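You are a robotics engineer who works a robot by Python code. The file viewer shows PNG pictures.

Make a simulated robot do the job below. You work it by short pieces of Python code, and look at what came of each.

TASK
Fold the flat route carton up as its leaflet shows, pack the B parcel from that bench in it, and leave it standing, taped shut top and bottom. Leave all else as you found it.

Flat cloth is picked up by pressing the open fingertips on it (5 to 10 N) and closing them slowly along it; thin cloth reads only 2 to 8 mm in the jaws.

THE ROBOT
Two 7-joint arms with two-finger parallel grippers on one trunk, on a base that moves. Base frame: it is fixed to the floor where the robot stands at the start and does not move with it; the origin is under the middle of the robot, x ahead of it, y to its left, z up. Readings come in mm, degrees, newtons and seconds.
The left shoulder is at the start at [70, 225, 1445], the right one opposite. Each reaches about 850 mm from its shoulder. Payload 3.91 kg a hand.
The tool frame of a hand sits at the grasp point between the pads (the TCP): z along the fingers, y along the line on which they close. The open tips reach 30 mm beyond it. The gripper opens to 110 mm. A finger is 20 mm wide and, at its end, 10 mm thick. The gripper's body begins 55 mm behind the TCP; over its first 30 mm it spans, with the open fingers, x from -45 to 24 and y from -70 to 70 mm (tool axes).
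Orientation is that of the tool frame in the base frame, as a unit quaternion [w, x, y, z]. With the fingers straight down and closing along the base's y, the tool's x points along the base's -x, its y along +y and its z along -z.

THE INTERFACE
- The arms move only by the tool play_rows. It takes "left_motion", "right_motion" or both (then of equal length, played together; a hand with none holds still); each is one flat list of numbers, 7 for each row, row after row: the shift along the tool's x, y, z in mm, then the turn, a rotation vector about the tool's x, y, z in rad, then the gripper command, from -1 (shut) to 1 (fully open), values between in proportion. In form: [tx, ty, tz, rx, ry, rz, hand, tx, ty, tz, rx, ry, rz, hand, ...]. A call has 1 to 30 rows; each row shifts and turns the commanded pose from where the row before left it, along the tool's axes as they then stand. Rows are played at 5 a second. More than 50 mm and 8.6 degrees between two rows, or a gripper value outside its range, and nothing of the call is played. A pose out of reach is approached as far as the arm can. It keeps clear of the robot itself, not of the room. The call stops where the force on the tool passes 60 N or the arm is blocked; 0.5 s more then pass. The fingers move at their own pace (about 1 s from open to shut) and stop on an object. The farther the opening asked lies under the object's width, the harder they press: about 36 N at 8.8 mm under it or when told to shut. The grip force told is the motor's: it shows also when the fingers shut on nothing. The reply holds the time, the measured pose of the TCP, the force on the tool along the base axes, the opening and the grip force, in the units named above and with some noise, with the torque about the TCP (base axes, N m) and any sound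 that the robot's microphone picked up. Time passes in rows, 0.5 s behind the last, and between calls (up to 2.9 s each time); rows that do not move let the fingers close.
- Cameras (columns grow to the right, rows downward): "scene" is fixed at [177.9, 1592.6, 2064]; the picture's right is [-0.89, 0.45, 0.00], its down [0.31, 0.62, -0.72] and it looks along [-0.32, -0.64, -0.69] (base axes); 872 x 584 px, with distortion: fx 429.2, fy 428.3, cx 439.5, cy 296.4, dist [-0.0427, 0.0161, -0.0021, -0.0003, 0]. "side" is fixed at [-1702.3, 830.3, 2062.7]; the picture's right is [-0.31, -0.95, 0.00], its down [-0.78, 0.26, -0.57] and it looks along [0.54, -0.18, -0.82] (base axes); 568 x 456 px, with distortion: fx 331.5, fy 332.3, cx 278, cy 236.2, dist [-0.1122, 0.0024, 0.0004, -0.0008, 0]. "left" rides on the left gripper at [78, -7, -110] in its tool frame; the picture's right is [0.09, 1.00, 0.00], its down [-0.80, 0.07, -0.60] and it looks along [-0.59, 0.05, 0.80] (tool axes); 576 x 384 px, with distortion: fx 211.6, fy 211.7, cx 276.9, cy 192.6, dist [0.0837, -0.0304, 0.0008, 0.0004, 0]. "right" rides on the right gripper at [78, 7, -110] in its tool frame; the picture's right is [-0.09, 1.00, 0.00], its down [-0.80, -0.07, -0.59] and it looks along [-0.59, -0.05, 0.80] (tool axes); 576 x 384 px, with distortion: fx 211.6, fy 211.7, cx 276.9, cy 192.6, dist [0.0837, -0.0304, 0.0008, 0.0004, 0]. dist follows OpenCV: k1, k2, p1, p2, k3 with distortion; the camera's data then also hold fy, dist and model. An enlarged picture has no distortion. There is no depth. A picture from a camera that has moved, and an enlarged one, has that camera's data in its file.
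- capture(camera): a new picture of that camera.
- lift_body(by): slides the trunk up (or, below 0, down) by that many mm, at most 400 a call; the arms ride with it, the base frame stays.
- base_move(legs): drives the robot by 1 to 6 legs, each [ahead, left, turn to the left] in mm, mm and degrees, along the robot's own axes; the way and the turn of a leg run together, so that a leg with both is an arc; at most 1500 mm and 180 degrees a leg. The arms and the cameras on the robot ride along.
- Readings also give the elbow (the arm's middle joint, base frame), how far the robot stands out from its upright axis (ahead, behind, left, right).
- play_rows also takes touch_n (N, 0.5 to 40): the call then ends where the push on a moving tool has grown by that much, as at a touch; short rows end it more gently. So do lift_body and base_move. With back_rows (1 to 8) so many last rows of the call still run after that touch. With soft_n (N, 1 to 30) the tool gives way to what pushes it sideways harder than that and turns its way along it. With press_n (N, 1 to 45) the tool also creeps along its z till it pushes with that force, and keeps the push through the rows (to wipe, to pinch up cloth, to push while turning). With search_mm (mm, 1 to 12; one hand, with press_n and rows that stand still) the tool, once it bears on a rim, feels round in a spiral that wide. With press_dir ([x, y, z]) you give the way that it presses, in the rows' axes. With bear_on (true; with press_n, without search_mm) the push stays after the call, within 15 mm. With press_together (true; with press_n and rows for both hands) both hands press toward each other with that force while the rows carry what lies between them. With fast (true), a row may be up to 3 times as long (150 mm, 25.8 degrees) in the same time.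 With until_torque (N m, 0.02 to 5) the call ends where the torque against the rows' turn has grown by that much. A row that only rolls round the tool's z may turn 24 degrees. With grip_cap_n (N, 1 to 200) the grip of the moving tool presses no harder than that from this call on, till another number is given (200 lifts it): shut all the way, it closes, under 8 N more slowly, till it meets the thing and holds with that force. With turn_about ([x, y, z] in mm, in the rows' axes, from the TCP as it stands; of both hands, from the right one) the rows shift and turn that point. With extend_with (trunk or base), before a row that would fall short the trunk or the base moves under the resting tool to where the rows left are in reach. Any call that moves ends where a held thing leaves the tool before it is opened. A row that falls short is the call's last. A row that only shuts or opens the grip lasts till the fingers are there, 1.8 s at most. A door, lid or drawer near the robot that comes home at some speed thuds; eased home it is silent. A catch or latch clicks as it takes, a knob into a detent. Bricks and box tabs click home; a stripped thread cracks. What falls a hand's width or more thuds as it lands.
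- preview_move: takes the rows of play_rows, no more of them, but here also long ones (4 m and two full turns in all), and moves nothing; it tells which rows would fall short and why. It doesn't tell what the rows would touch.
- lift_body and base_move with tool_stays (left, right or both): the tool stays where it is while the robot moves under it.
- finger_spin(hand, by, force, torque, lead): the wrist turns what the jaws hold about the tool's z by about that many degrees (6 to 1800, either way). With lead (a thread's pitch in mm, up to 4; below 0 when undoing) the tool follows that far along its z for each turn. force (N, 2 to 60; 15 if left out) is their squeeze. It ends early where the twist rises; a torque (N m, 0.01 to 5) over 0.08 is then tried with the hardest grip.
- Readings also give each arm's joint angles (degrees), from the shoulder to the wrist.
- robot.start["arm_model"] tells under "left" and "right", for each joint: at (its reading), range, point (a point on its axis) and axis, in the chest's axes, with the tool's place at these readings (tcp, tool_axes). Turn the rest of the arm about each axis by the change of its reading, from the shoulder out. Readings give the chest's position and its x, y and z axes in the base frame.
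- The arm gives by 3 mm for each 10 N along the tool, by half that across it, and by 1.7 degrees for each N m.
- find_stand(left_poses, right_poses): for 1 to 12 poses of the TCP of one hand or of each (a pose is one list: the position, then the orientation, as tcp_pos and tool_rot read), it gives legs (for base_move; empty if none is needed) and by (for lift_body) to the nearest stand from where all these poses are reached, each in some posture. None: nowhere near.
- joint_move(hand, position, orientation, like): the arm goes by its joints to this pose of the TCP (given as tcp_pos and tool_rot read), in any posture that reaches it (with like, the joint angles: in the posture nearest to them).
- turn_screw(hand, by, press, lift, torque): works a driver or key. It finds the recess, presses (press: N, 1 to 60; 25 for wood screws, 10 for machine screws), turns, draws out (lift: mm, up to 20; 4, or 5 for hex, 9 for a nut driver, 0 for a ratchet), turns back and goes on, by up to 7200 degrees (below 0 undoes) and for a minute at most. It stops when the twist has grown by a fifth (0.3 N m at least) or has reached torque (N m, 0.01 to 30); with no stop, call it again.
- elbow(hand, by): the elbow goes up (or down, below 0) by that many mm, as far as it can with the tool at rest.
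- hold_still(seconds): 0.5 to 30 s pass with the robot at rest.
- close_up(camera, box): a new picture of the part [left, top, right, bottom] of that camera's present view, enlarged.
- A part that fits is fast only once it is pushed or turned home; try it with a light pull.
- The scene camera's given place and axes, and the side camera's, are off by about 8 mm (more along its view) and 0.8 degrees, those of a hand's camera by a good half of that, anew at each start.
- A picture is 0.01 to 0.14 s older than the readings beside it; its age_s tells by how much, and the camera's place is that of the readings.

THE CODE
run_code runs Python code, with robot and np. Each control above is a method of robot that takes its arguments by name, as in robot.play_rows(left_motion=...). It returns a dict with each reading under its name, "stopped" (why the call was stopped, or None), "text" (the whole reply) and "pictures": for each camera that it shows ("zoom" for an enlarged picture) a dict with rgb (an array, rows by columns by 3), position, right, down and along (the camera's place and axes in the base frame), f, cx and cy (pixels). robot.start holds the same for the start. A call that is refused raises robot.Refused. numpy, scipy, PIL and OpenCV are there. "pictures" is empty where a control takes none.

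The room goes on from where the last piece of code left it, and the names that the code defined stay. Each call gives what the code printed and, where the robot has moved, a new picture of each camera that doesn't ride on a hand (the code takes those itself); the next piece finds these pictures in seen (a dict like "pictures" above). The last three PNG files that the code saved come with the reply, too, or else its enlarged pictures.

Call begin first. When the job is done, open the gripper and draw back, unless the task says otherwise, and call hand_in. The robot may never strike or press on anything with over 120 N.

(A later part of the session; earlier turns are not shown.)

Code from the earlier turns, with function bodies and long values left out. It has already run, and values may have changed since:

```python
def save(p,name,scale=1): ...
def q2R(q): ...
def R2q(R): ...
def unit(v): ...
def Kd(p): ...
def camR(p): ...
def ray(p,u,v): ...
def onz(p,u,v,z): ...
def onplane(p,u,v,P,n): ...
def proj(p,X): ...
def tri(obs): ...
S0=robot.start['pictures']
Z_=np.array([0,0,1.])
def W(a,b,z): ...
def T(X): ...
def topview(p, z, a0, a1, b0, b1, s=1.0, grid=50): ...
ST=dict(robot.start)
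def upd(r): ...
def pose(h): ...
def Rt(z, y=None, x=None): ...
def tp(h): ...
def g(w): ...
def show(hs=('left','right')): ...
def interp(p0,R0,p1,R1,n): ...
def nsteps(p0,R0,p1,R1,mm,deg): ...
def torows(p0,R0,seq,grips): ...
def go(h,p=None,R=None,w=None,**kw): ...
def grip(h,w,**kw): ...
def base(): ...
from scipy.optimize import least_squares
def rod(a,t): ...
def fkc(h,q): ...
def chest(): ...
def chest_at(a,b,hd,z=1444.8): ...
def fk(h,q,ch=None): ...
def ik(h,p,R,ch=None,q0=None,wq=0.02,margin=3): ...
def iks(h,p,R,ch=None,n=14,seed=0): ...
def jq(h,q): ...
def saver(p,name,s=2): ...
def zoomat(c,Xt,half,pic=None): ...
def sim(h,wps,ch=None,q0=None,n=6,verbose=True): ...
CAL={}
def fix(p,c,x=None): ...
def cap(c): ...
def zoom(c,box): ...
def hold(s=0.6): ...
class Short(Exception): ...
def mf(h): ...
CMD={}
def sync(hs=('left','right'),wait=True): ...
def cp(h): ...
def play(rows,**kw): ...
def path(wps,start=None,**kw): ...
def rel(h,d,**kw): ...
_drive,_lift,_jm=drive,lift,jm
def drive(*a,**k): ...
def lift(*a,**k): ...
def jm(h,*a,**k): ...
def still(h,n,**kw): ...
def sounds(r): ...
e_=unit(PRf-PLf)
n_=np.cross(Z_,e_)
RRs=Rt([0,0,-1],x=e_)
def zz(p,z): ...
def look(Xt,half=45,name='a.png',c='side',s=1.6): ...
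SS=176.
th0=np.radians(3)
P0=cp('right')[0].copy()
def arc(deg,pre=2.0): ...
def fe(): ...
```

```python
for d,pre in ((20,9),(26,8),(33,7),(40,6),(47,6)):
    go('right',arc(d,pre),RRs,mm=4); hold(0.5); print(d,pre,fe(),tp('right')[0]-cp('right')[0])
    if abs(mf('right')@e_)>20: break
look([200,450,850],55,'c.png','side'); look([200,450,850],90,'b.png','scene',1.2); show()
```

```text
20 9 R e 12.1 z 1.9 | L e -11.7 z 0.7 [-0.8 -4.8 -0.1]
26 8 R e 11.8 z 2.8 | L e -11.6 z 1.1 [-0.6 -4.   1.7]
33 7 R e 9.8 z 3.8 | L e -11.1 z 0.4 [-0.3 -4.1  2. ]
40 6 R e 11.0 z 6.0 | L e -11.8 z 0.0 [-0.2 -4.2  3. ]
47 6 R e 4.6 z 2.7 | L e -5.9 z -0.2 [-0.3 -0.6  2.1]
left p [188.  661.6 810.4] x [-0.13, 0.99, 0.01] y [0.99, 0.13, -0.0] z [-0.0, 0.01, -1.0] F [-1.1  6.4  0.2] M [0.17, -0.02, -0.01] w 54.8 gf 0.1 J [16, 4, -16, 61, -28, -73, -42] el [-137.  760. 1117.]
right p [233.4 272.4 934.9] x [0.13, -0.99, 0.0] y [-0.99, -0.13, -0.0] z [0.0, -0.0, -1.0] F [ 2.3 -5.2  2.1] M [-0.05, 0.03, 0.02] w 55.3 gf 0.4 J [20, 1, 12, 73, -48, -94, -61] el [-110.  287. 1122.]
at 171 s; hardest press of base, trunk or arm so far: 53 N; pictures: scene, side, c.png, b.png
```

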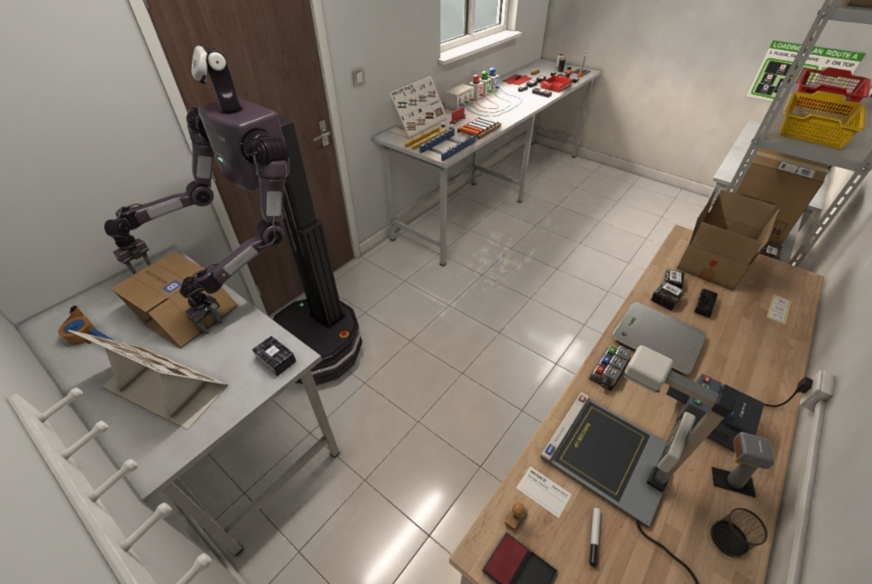

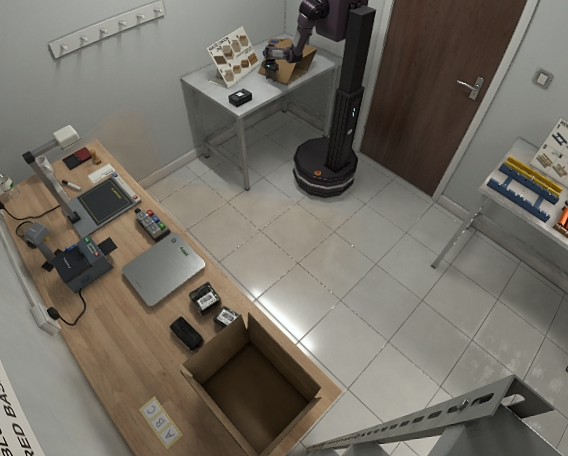

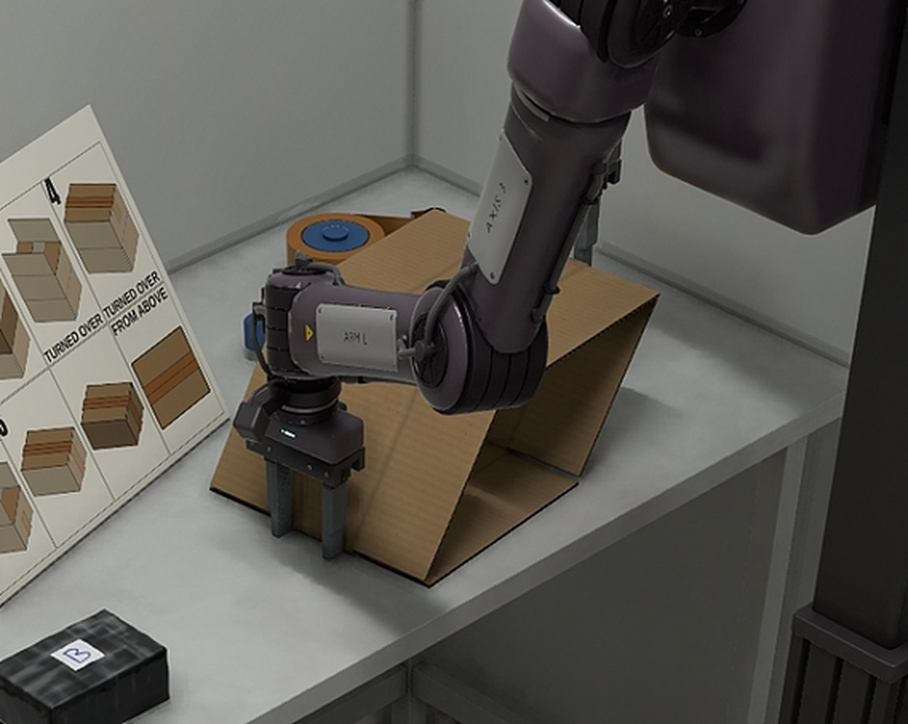

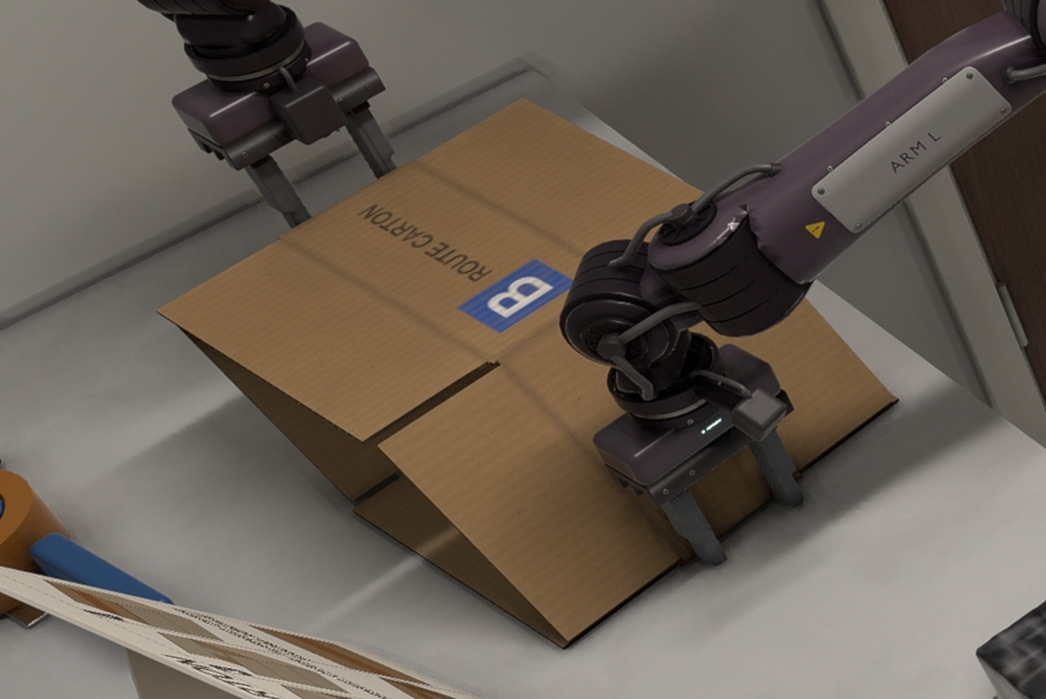

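```python
def rot_about(p,R,c,axis,deg):
    M=rod(unit(axis),np.radians(deg)); return c+M@(p-c), M@R
pL,RL=cp('left'); c=pL+RL@np.array([10,0,30.])+[0,0,0.6]
sg=1 if (rod(n_,0.1)@Z_)@(-e_)>0 else -1   # sign that leans the top toward -e (left)
wp=[]
for k in (5.5,11,16.5,22):
    p,R=rot_about(pL+[0,0,0.6],RL,c,n_,sg*k); wp.append({'left':(p+e_*k*0.2,R)})
path(wp,deg=3); hold(0.5); print(fe()); show()
def rpose(d,pre,tilt):
    p=arc(d,pre); c=p+RRs@np.array([-10,0,15.]); return rot_about(p,RRs,c,n_,sg*tilt)
sim('right',[rpose(55,6,4),rpose(65,6,8),rpose(75,6,12),rpose(82,6,12)])
```

```text
R e 3.1 z 2.1 | L e -4.7 z -1.5
left p [186.9 667.8 811.2] x [-0.12, 0.92, -0.37] y [0.99, 0.13, 0.0] z [0.05, -0.36, -0.93] F [-1.5  4.1 -1.8] M [0.08, -0.02, -0.05] w 54.9 gf 0.0 J [14, -1, 10, 58, -48, -65, -48] el [-142.  748. 1112.]
right p [232.5 272.3 933.7] x [0.13, -0.99, 0.0] y [-0.99, -0.13, -0.0] z [0.0, -0.0, -1.0] F [ 0.3 -4.1  1.9] M [0.0, 0.03, 0.02] w 55.3 gf 0.0 J [20, 1, 12, 73, -48, -94, -61] el [-114.  285. 1126.]
right [231.1 292.9 948.9] q [20, 1, 6, 76, -47, -97, -57] err 0.0 el [-111.  288. 1124.] wr [ 229.  306. 1138.]
right [227.5 320.4 964.8] q [20, 0, 0, 79, -45, -101, -53] err 0.0 el [-113.  293. 1123.] wr [ 224.  347. 1153.]
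right [223.7 350.1 975.8] q [20, 0, -7, 80, -43, -104, -48] err 0.0 el [-111.  297. 1124.] wr [ 219.  389. 1162.]
right [221.  371.  980.1] q [21, -1, -9, 80, -43, -105, -47] err 0.0 el [-110.  305. 1125.] wr [ 216.  410. 1166.]
at 173 s; hardest press of base, trunk or arm so far: 53 N; pictures: scene, side
```

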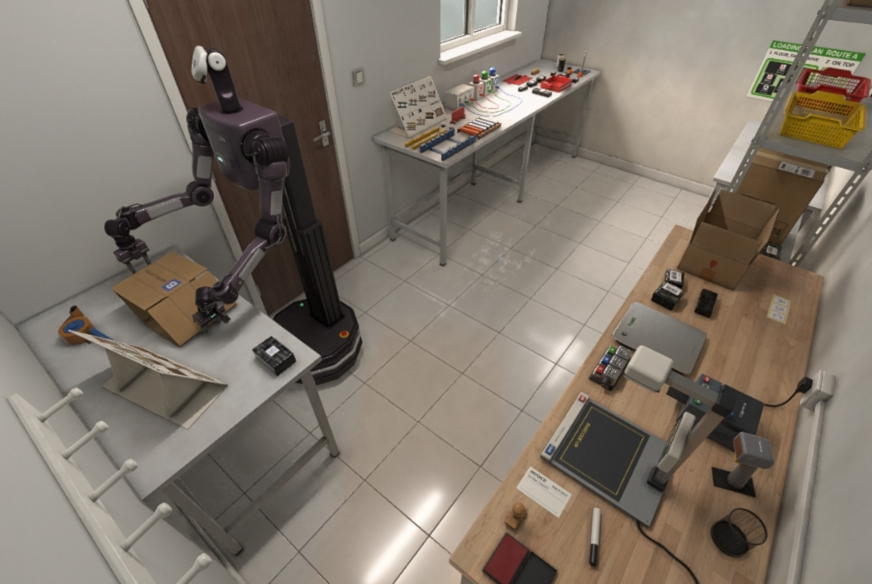

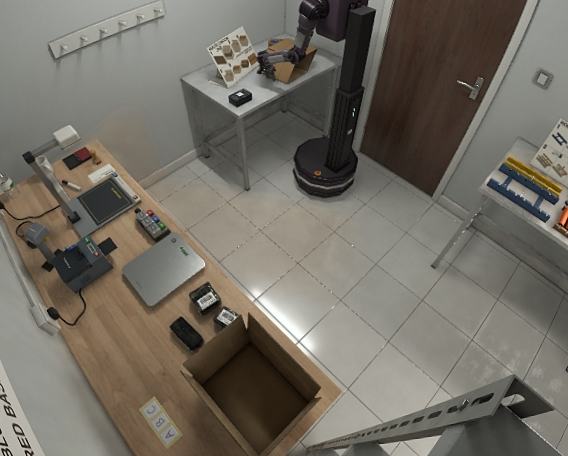

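```python
c0=dict(CMD); _lift(44,tool_stays='both'); hold(0.5); show(); print(fe())
CMD.update({h:tp(h) for h in ('left','right')})
for d,tl in ((54,4),(61,8),(68,11),(75,13),(81,14)):
    p,R=rpose(d,7,tl); go('right',p,R,mm=5,deg=2); hold(0.5); print(d,fe(),T(ST['right_elbow']).round(),ST['right_joint angles'][1],ST['right_joint angles'][5])
    if abs(mf('right')@e_)>15 or T(ST['right_elbow'])[1]<170: break
look([200,470,870],55,'c.png','side'); look([200,470,870],90,'b.png','scene',1.2); show()
```

```text
chest z 1440.4
left p [188.  667.3 811.8] x [-0.12, 0.92, -0.37] y [0.99, 0.13, 0.0] z [0.05, -0.36, -0.93] F [-0.   2.1 -1.1] M [0.09, -0.02, -0.03] w 54.9 gf 0.1 J [17, 1, 7, 46, -40, -56, -55] el [-126.  751. 1161.]
right p [233.3 274.4 932.3] x [0.12, -0.99, 0.0] y [-0.99, -0.12, -0.0] z [0.0, -0.0, -1.0] F [ 1.  -1.9 -0.2] M [-0.01, -0.04, -0.02] w 55.3 gf 0.4 J [20, 6, 5, 66, -43, -85, -60] el [-110.  263. 1168.]
R e 1.7 z -0.3 | L e -2.0 z -1.2
54 R e 1.7 z -0.2 | L e -1.4 z -1.6 [-118.  268. 1166.] 5.4 -88.2
61 R e 1.6 z 0.1 | L e -1.4 z -1.6 [-116.  266. 1168.] 5.7 -91.3
68 R e 1.2 z 0.3 | L e -1.3 z -1.5 [-116.  269. 1168.] 5.4 -93.7
75 R e 1.2 z 0.3 | L e -0.8 z -1.6 [-113.  276. 1167.] 4.7 -95.9
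81 R e 0.9 z -0.1 | L e -1.2 z -1.4 [-112.  280. 1169.] 4.0 -97.5
left p [188.3 667.1 811.3] x [-0.12, 0.92, -0.37] y [0.99, 0.13, 0.0] z [0.05, -0.37, -0.93] F [-0.8  1.1 -2.1] M [0.05, 0.02, -0.02] w 54.9 gf 0.0 J [17, 1, 7, 46, -40, -56, -55] el [-125.  753. 1160.]
right p [220.7 367.6 978.6] x [0.12, -0.96, 0.25] y [-0.99, -0.13, 0.0] z [0.03, -0.25, -0.97] F [ 0.3 -1.7 -0.9] M [0.02, -0.01, -0.03] w 55.3 gf 0.4 J [21, 4, -18, 75, -36, -98, -46] el [-112.  280. 1169.]
at 185 s; hardest press of base, trunk or arm so far: 53 N; pictures: scene, side, c.png, b.png
```

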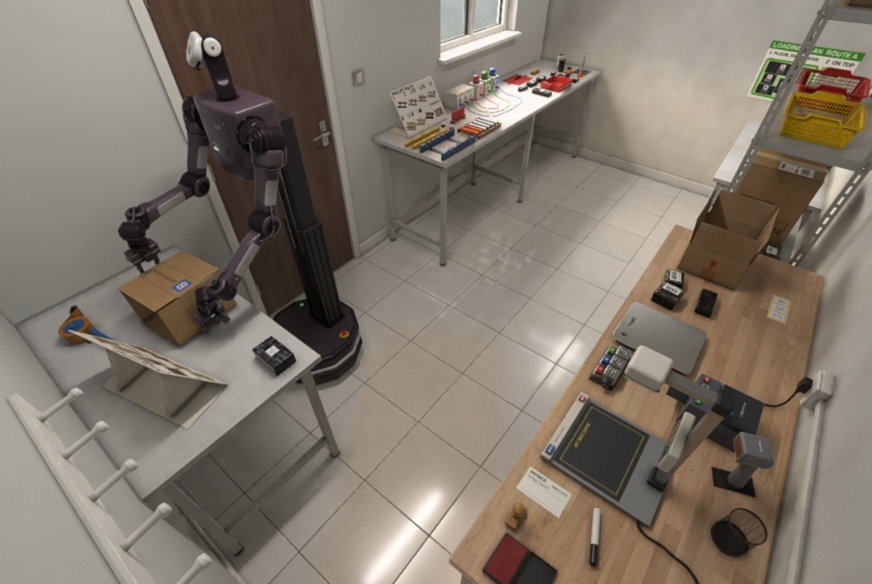

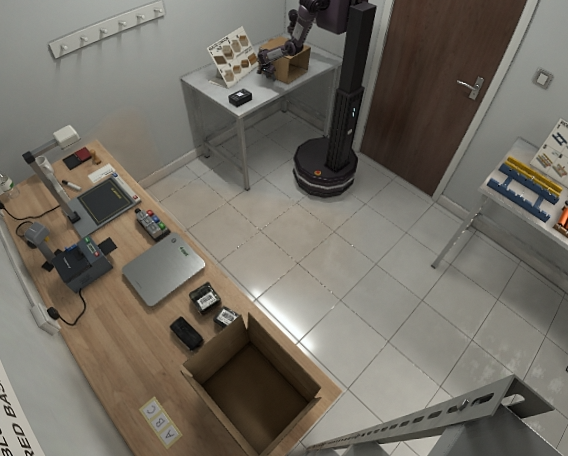

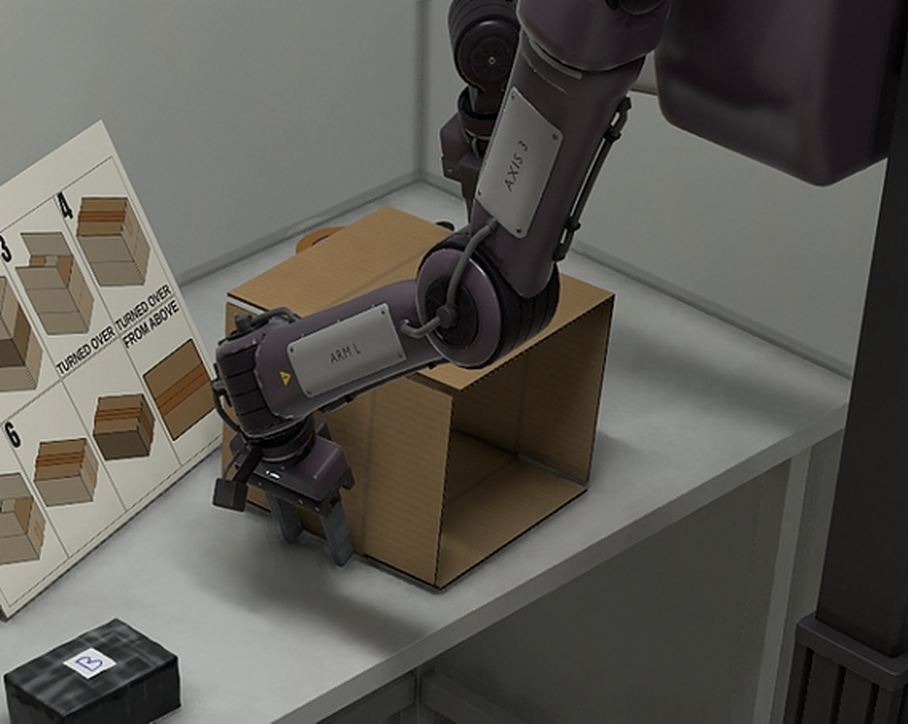

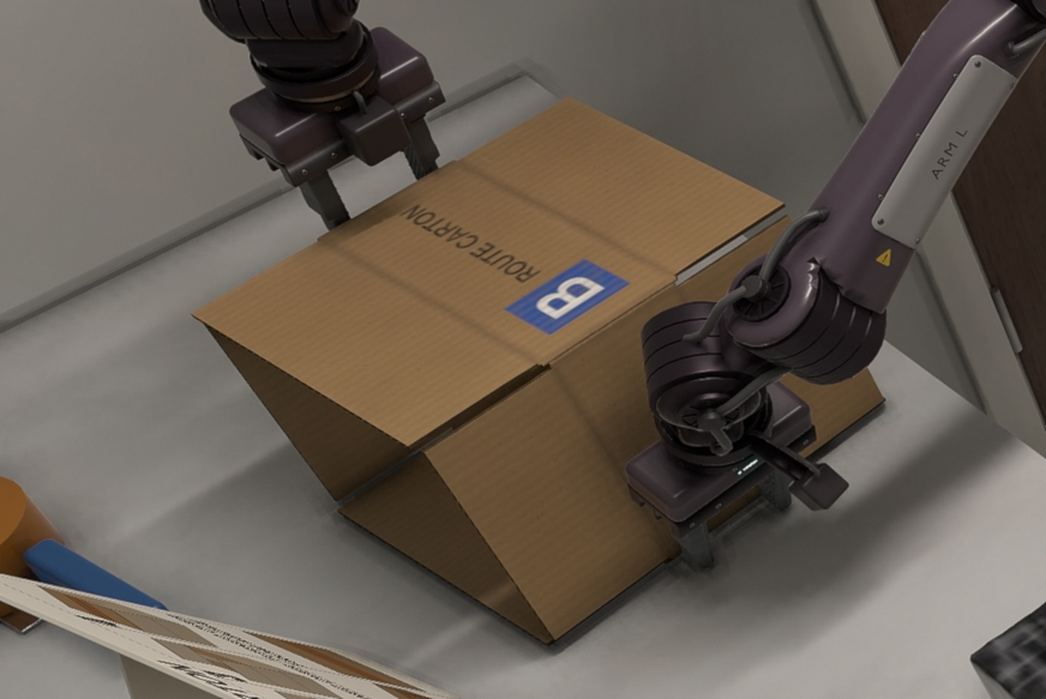

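```python
p0,R0=cp('right')
for k in (8,16,26,38,52):
    go('right',p0+e_*k,R0,mm=4); hold(0.5); print(k,fe())
pr=cap('right'); save(pr,'a.png',1.5)
ZS1=look([200,470,870],55,'c.png','side'); ZC1=look([200,470,870],90,'b.png','scene',1.2); show()
```

```text
8 R e 1.1 z -0.5 | L e -1.0 z 0.1
16 R e 1.0 z 0.7 | L e -0.4 z -0.2
26 R e 0.8 z 0.0 | L e -0.2 z 0.3
38 R e 0.7 z -0.1 | L e -0.4 z 0.1
52 R e 0.6 z -0.2 | L e -0.4 z 0.1
left p [188.2 666.8 811.7] x [-0.12, 0.92, -0.37] y [0.99, 0.13, 0.0] z [0.05, -0.37, -0.93] F [-0.4  0.3  0.1] M [-0.0, -0.03, -0.01] w 54.9 gf 0.2 J [17, 1, 7, 46, -40, -56, -55] el [-126.  753. 1162.]
right p [226.7 317.4 978.6] x [0.13, -0.96, 0.25] y [-0.99, -0.13, 0.01] z [0.03, -0.25, -0.97] F [ 1.  -1.   0.5] M [0.0, 0.0, 0.02] w 55.3 gf 0.0 J [20, 7, -12, 76, -38, -96, -50] el [-115.  264. 1166.]
at 192 s; hardest press of base, trunk or arm so far: 53 N; pictures: scene, side, a.png, c.png, b.png
```

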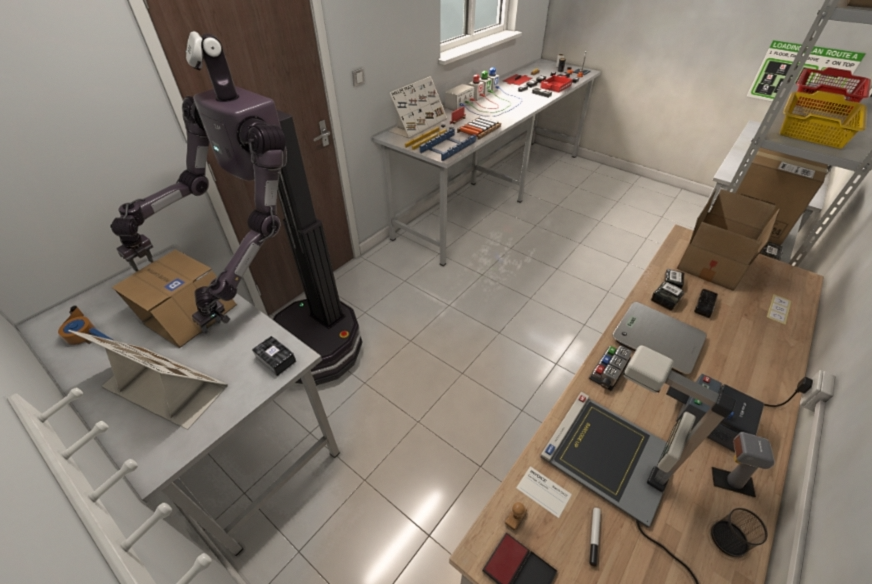

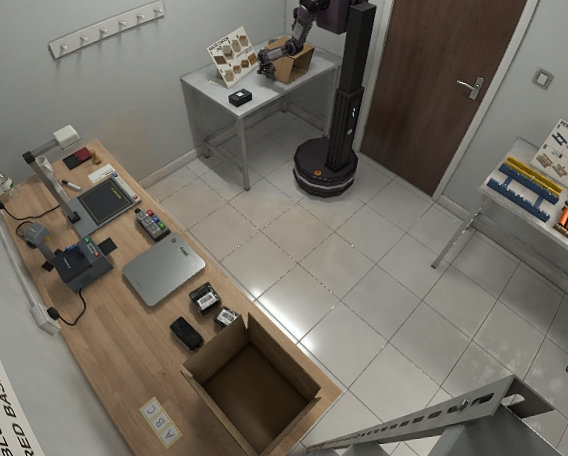

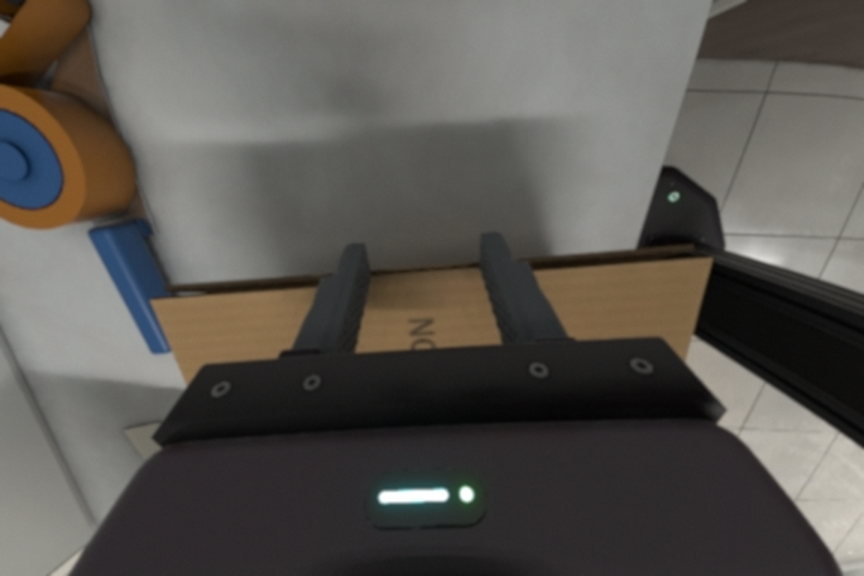

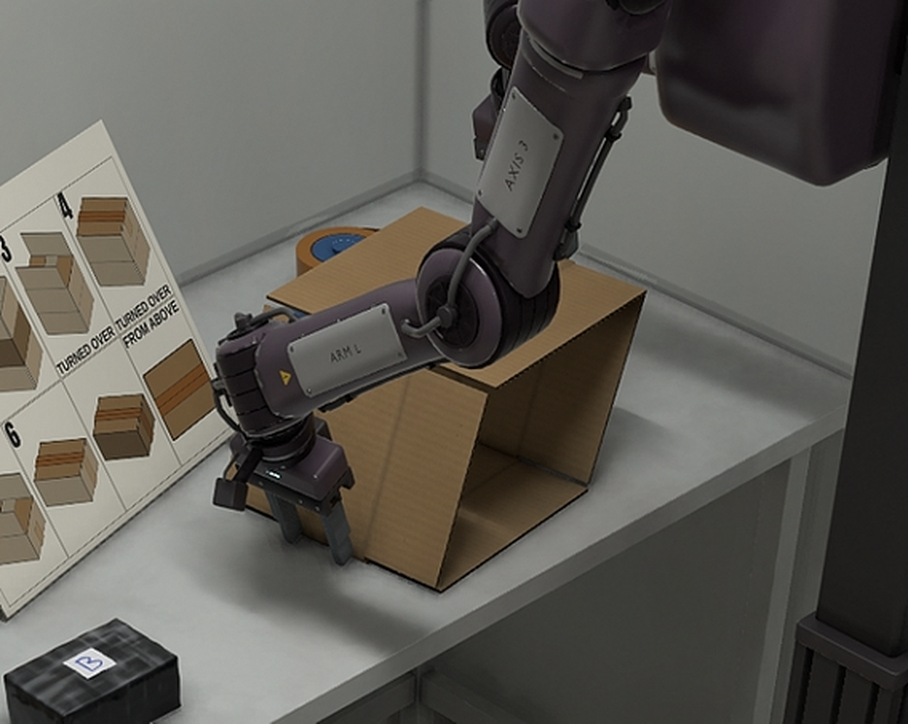

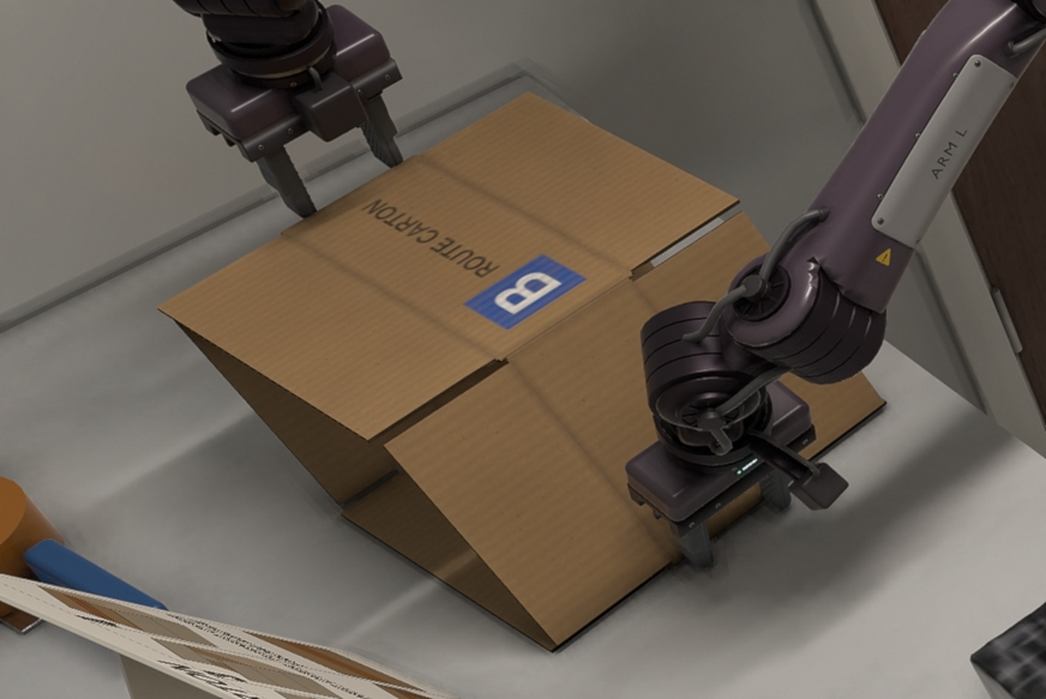

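```python
p0,R0=cp('right'); go('right',p0+[0,0,-10]-e_*8,R0,mm=4); hold(.5); print(fe())
pL,RL=cp('left'); c=pL+RL@np.array([10,0,30.]); print('pivot',c)
c2=c.copy(); wp=[]
for k in (6,12,18,23):
    p,R=rot_about(pL,RL,c,n_,sg*k); wp.append({'left':(p+[0,0,0.5]+e_*k*0.2,R)})
sim('left',[w['left'] for w in wp])
sim('right',[rpose(d,7,14) for d in (70,85,100,110,120,128)])
```

```text
R e 9.4 z 19.6 | L e -2.2 z 0.5
pivot [188.3 665.5 780.2]
left [187.7 669.3 811.9] q [22, 2, 12, 37, -43, -53, -58] err 0.0 el [-110.  758. 1172.] wr [176. 757. 980.]
left [187.5 671.4 811.2] q [25, 3, 18, 29, -47, -49, -62] err 0.0 el [ -95.  767. 1180.] wr [174. 776. 969.]
left [187.2 673.3 810.2] q [31, 6, 24, 15, -47, -47, -71] err 0.0 el [ -71.  782. 1196.] wr [171. 793. 957.]
left [187.  674.8 809.1] q [35, 7, 41, 5, -37, -53, -90] err 0.0 el [ -58.  793. 1208.] wr [170. 807. 944.]
right [225.4 337.2 971.4] q [22, 6, -16, 72, -37, -94, -48] err 0.0 el [-109.  267. 1173.] wr [ 219.  383. 1156.]
right [219.6 381.6 981.4] q [23, 3, -19, 73, -35, -97, -46] err 0.0 el [-106.  286. 1173.] wr [ 214.  427. 1166.]
right [213.7 427.2 979.4] q [24, 0, -24, 70, -32, -97, -43] err 0.0 el [ -99.  303. 1177.] wr [ 208.  473. 1164.]
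right [210.  456.6 971.4] q [26, -2, -28, 67, -31, -96, -40] err 0.0 el [ -93.  314. 1181.] wr [ 204.  502. 1156.]
right [206.4 484.1 958.5] q [28, -4, -33, 62, -28, -93, -39] err 0.0 el [ -85.  326. 1186.] wr [ 201.  530. 1143.]
right [203.8 504.3 944.8] q [29, -6, -36, 56, -26, -90, -37] err 0.0 el [ -78.  337. 1192.] wr [ 198.  550. 1129.]
at 193 s; hardest press of base, trunk or arm so far: 53 N; pictures: scene, side
```

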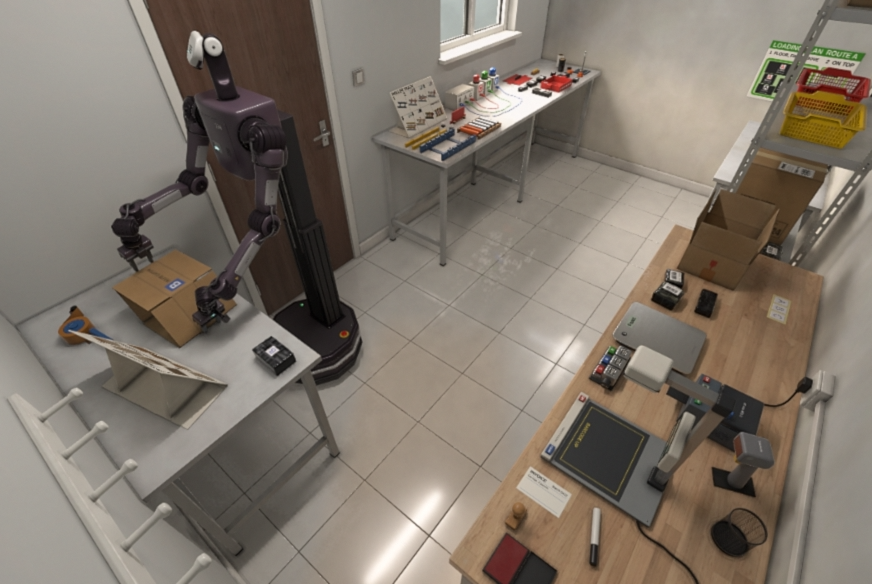

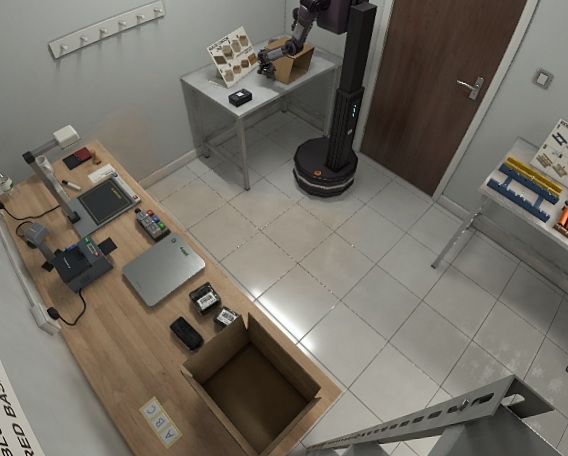

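```python
rel('right',[0,0,10],mm=4); hold(.5); print(fe())
rel('right',e_*30+[0,0,4],mm=4); rel('right',e_*40+[0,0,10],mm=8); hold(1); print(fe())
ZS1=look([200,470,870],55,'c.png','side'); ZC1=look([200,470,870],90,'b.png','scene',1.2); show()
```

```text
R e 2.1 z 2.7 | L e -2.6 z 0.8
R e -0.1 z 0.0 | L e 0.2 z 0.0
left p [187.5 666.6 812.2] x [-0.12, 0.92, -0.37] y [0.99, 0.13, 0.0] z [0.05, -0.37, -0.93] F [-0.9 -0.5  0.6] M [0.01, -0.0, -0.02] w 54.9 gf 0.0 J [17, 1, 7, 46, -40, -56, -55] el [-128.  751. 1162.]
right p [235.8 255.7 995. ] x [0.12, -0.96, 0.24] y [-0.99, -0.13, 0.0] z [0.03, -0.24, -0.97] F [ 0.1 -0.4  0. ] M [0.01, 0.02, 0.01] w 55.3 gf 0.1 J [20, 9, -3, 77, -42, -96, -56] el [-115.  248. 1169.]
at 199 s; hardest press of base, trunk or arm so far: 53 N; pictures: scene, side, c.png, b.png
```

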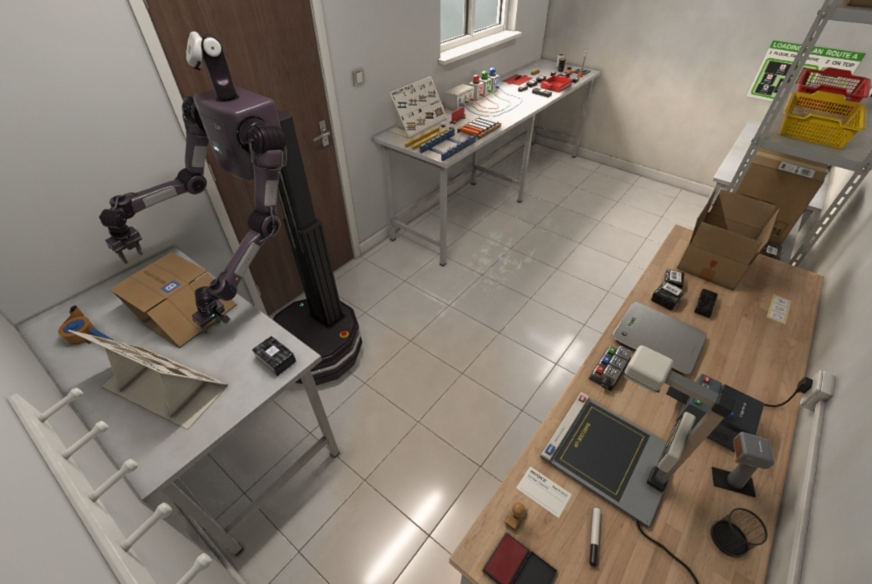

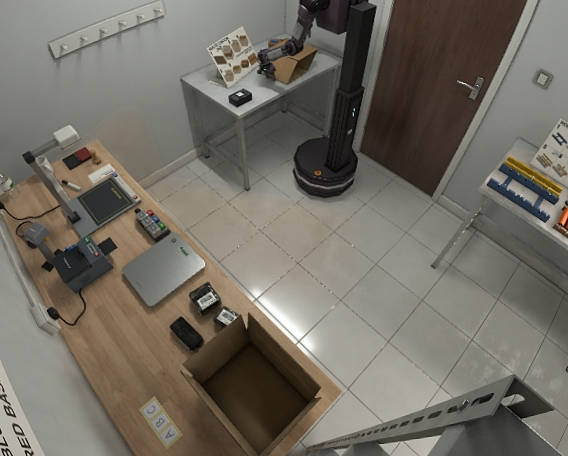

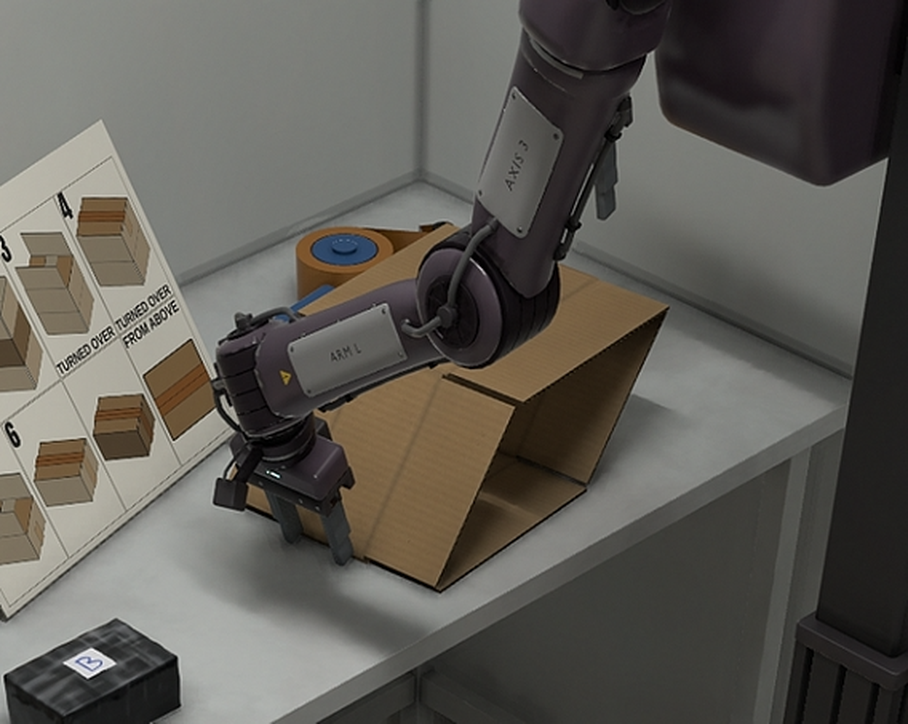

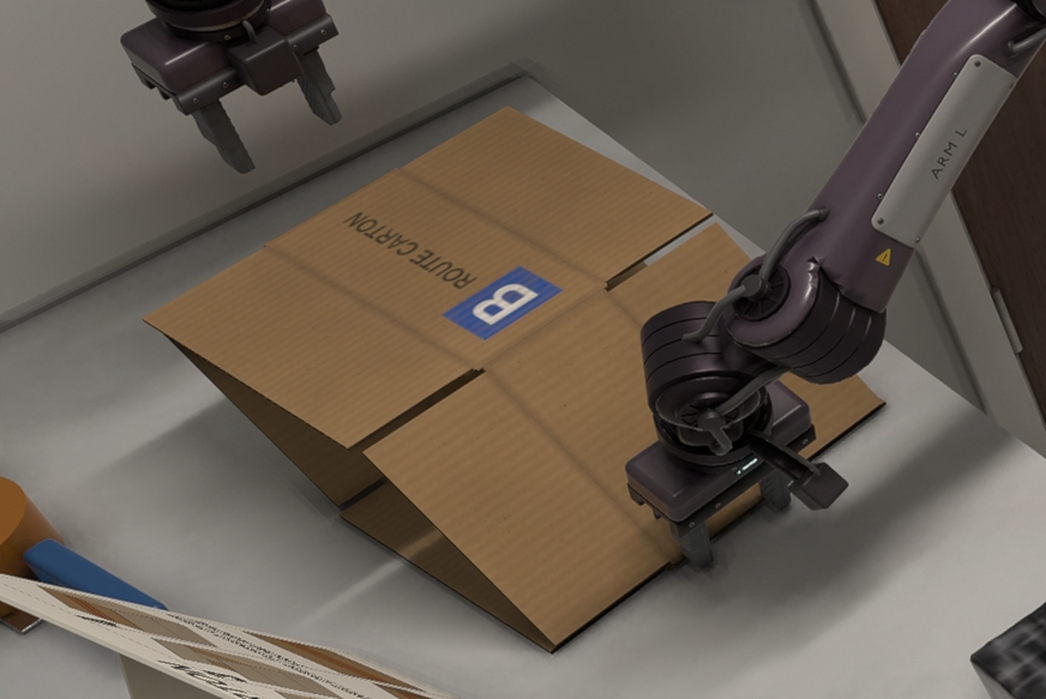

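```python
def tipW(h,s,x=0):
    p,R=pose(h); return p+R@np.array([x,s*(ST[h+'_grip_width']/2+3.5),30])
def px(u,v,s): return ((u+.5)/s-.5,(v+.5)/s-.5)
ROOM={'scene':[],'side':[]}
# right hand: y=-n so s=-1 is the far finger ; left: y=+n so s=+1 is far
ROOM['scene']+=[(ZC1,tipW('right',-1),px(243,171,1.2)),(ZC1,tipW('right',1),px(331,123,1.2)),(ZC1,tipW('left',1,8),px(702,566,1.2))]
ROOM['side']+=[(ZS1,tipW('left',1,0),px(293,542,1.6)),(ZS1,tipW('left',-1,0),px(342,563,1.6)),(ZS1,tipW('right',1),px(606,218,1.6))]
def calroom():
    for c in ROOM:
        f=lambda x: np.r_[np.concatenate([(proj(fix(z,c,x),X)[0]-np.array(uv))/z['f']*1900/1.5 for z,X,uv in ROOM[c]]), x[:3]/np.array([8,8,14]), x[3:]/0.8]
        s=least_squares(f,np.zeros(6)); CAL[c]=s.x; print(c,np.round(s.x,2).tolist(),'res mm',s.fun[:-6]*1.5)
calroom()
ZS1=fix(ZS1,'side'); ZC1=fix(ZC1,'scene')
def tri2(a,b):
    X,e=tri([(a[0],*px(a[1],a[2],a[3])),(b[0],*px(b[1],b[2],b[3]))]); return T(X),round(e[0],1)
print('near top right',tri2((ZC1,509,107,1.2),(ZS1,668,308,1.6)))
print('near top left(long flap)',tri2((ZC1,712,213,1.2),(ZS1,526,401,1.6)))
print('near bottom left',tri2((ZC1,886,403,1.2),(ZS1,441,590,1.6)))
print('far top right',tri2((ZC1,143,320,1.2),(ZS1,447,224,1.6)))
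```

```text
scene [11.9, 5.24, -22.22, 0.46, -0.15, -0.68] res mm [ 1.5 -2.  -3.   0.3  1.7  1.8]
side [1.05, -2.13, 4.86, 0.25, 0.15, -0.09] res mm [ 0.8 -0.5 -0.2  0.1 -0.6  0.3]
near top right (array([ 96. , 264.3, 924.7]), 1.1)
near top left(long flap) (array([ 63.1, 500.6, 923.6]), 0.8)
near bottom left (array([ 45.8, 626. , 791.8]), 1.7)
far top right (array([377.1, 297.5, 921.7]), 1.3)
at 199 s; hardest press of base, trunk or arm so far: 53 N; pictures: none, as the robot has not moved
```

```python
rel('left',[0,0,3]); drive(-262,535,0,tool_stays='both'); show()
pL,RL=cp('left'); c=pL+RL@np.array([10,0,30.]); print('pivot',c); wp=[]
for k in (6,12,18,23):
    p,R=rot_about(pL,RL,c,n_,sg*k); wp.append({'left':(p+e_*k*0.1,R)})
path(wp,deg=3); hold(.5)
pL,RL=tp('left'); print('low corner',pL+RL@np.array([10,0,30.]))
rel('left',[0,0,-6],mm=1.5,touch_n=2); rel('left',[0,0,0.7]); pL,RL=tp('left'); print('low corner',pL+RL@np.array([10,0,30.]))
def rp2(d,tilt=14):
    p,R=rpose(d,9,tilt); return p+[0,0,-6],R
p,R=rp2(47); path([{'right':(zz(p+e_*35,990),R)},{'right':(p+e_*35,R)}],mm=20); show()
look([200,470,870],90,'b.png','scene',1.2);
```

```text
base [-260.8  528.3   -0.2]
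left p [184.6 665.9 816.2] x [-0.12, 0.92, -0.37] y [0.99, 0.13, 0.0] z [0.05, -0.37, -0.93] F [-0.   0.1 -0.2] M [-0.03, -0.02, -0.04] w 54.9 gf 0.1 J [7, 0, 6, 60, -43, -58, -50] el [-135.  758. 1147.]
right p [236.7 256.  996. ] x [0.12, -0.96, 0.24] y [-0.99, -0.13, 0.0] z [0.03, -0.24, -0.97] F [ 0.1 -0.5  0. ] M [0.01, 0.0, 0.0] w 55.3 gf 0.0 J [11, 8, 2, 88, -44, -99, -56] el [-113.  266. 1152.]
pivot [185.  664.  784.6]
low corner [186.2 662.  783.7]
STOPPED stopped in row 4 (left hand): the force on the tool changed by as much as was asked; the commanded pose now li
low corner [187.7 662.6 781.4]
left p [185.9 676.3 809.7] x [-0.09, 0.7, -0.7] y [0.99, 0.13, 0.0] z [0.09, -0.7, -0.71] F [ 0.2 -0.7 -0.3] M [-0.01, 0.03, 0.0] w 54.9 gf 0.0 J [18, 4, 24, 31, -62, -45, -59] el [ -81.  787. 1164.]
right p [236.1 244.6 928.4] x [0.12, -0.96, 0.24] y [-0.99, -0.13, -0.0] z [0.03, -0.24, -0.97] F [0.4 0.1 0. ] M [0.05, 0.03, -0.02] w 55.3 gf 0.1 J [12, 16, -8, 77, -40, -86, -52] el [-108.  227. 1162.]
at 208 s; hardest press of base, trunk or arm so far: 53 N; pictures: scene, side, b.png
```

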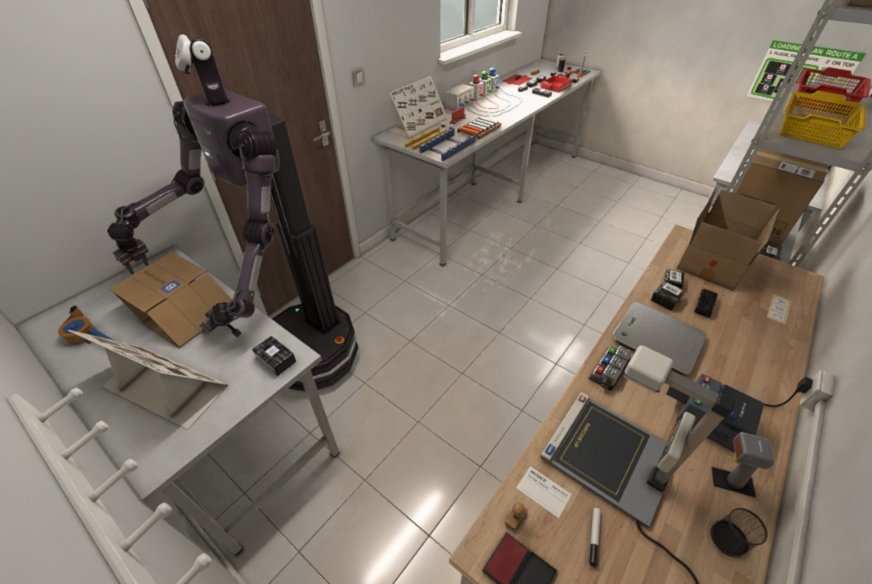

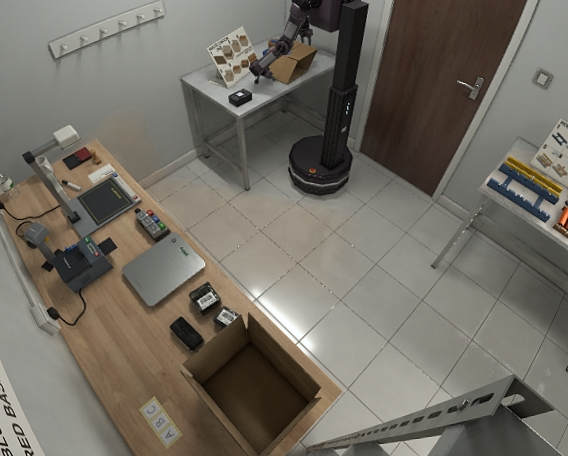

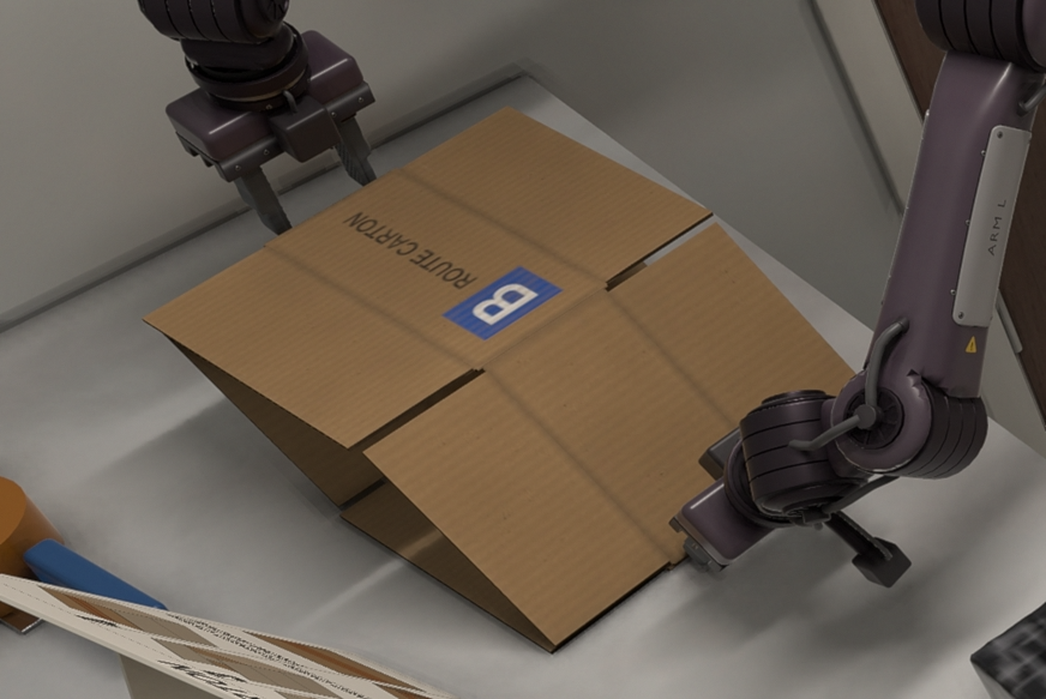

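```python
def swing(ds,tilt=14,lim=8):
    for d in ds:
        p,R=rp2(d,tilt); go('right',p,R,mm=6,deg=2); hold(0.5); print(d,fe(),T(ST['right_elbow']).round(),ST['right_joint angles'][1],ST['right_joint angles'][5])
        if np.linalg.norm(mf('right'))>lim or T(ST['right_elbow'])[1]<170: break
swing([47,55,63,72,81,90,99,108])
ZS1=look([200,520,870],55,'c.png','side'); ZC1=look([200,520,870],90,'b.png','scene',1.2); show()
```

```text
47 R e 3.6 z 3.1 | L e -1.9 z 0.6 [-114.  239. 1161.] 13.9 -87.4
55 R e 2.4 z 2.3 | L e -4.4 z 2.3 [-111.  251. 1157.] 11.7 -90.8
63 R e 1.7 z 1.0 | L e -3.5 z 3.5 [-112.  259. 1156.] 9.5 -94.0
72 R e 1.4 z -0.2 | L e -1.7 z 2.0 [-113.  274. 1152.] 7.3 -97.2
81 R e 1.0 z -0.2 | L e -1.2 z 0.3 [-111.  280. 1152.] 5.5 -98.9
90 R e 0.7 z 0.2 | L e -0.5 z -0.1 [-110.  291. 1153.] 4.2 -99.9
99 R e 0.7 z -0.1 | L e -1.0 z -0.5 [-103.  299. 1156.] 2.9 -100.1
108 R e 1.1 z 0.3 | L e -1.2 z -0.6 [ -95.  308. 1155.] 1.7 -99.5
left p [186.3 676.7 808.8] x [-0.09, 0.7, -0.7] y [0.99, 0.13, 0.0] z [0.09, -0.7, -0.71] F [-0.6  0.9  0.2] M [0.03, -0.0, -0.02] w 54.9 gf 0.0 J [18, 4, 24, 32, -62, -45, -59] el [ -77.  788. 1160.]
right p [210.  449.6 968.1] x [0.12, -0.96, 0.24] y [-0.99, -0.13, -0.0] z [0.03, -0.24, -0.97] F [ 0.7 -0.6  0.4] M [-0.05, -0.03, 0.02] w 55.3 gf 0.1 J [15, 2, -27, 81, -33, -100, -39] el [ -95.  308. 1155.]
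at 224 s; hardest press of base, trunk or arm so far: 53 N; pictures: scene, side, c.png, b.png
```

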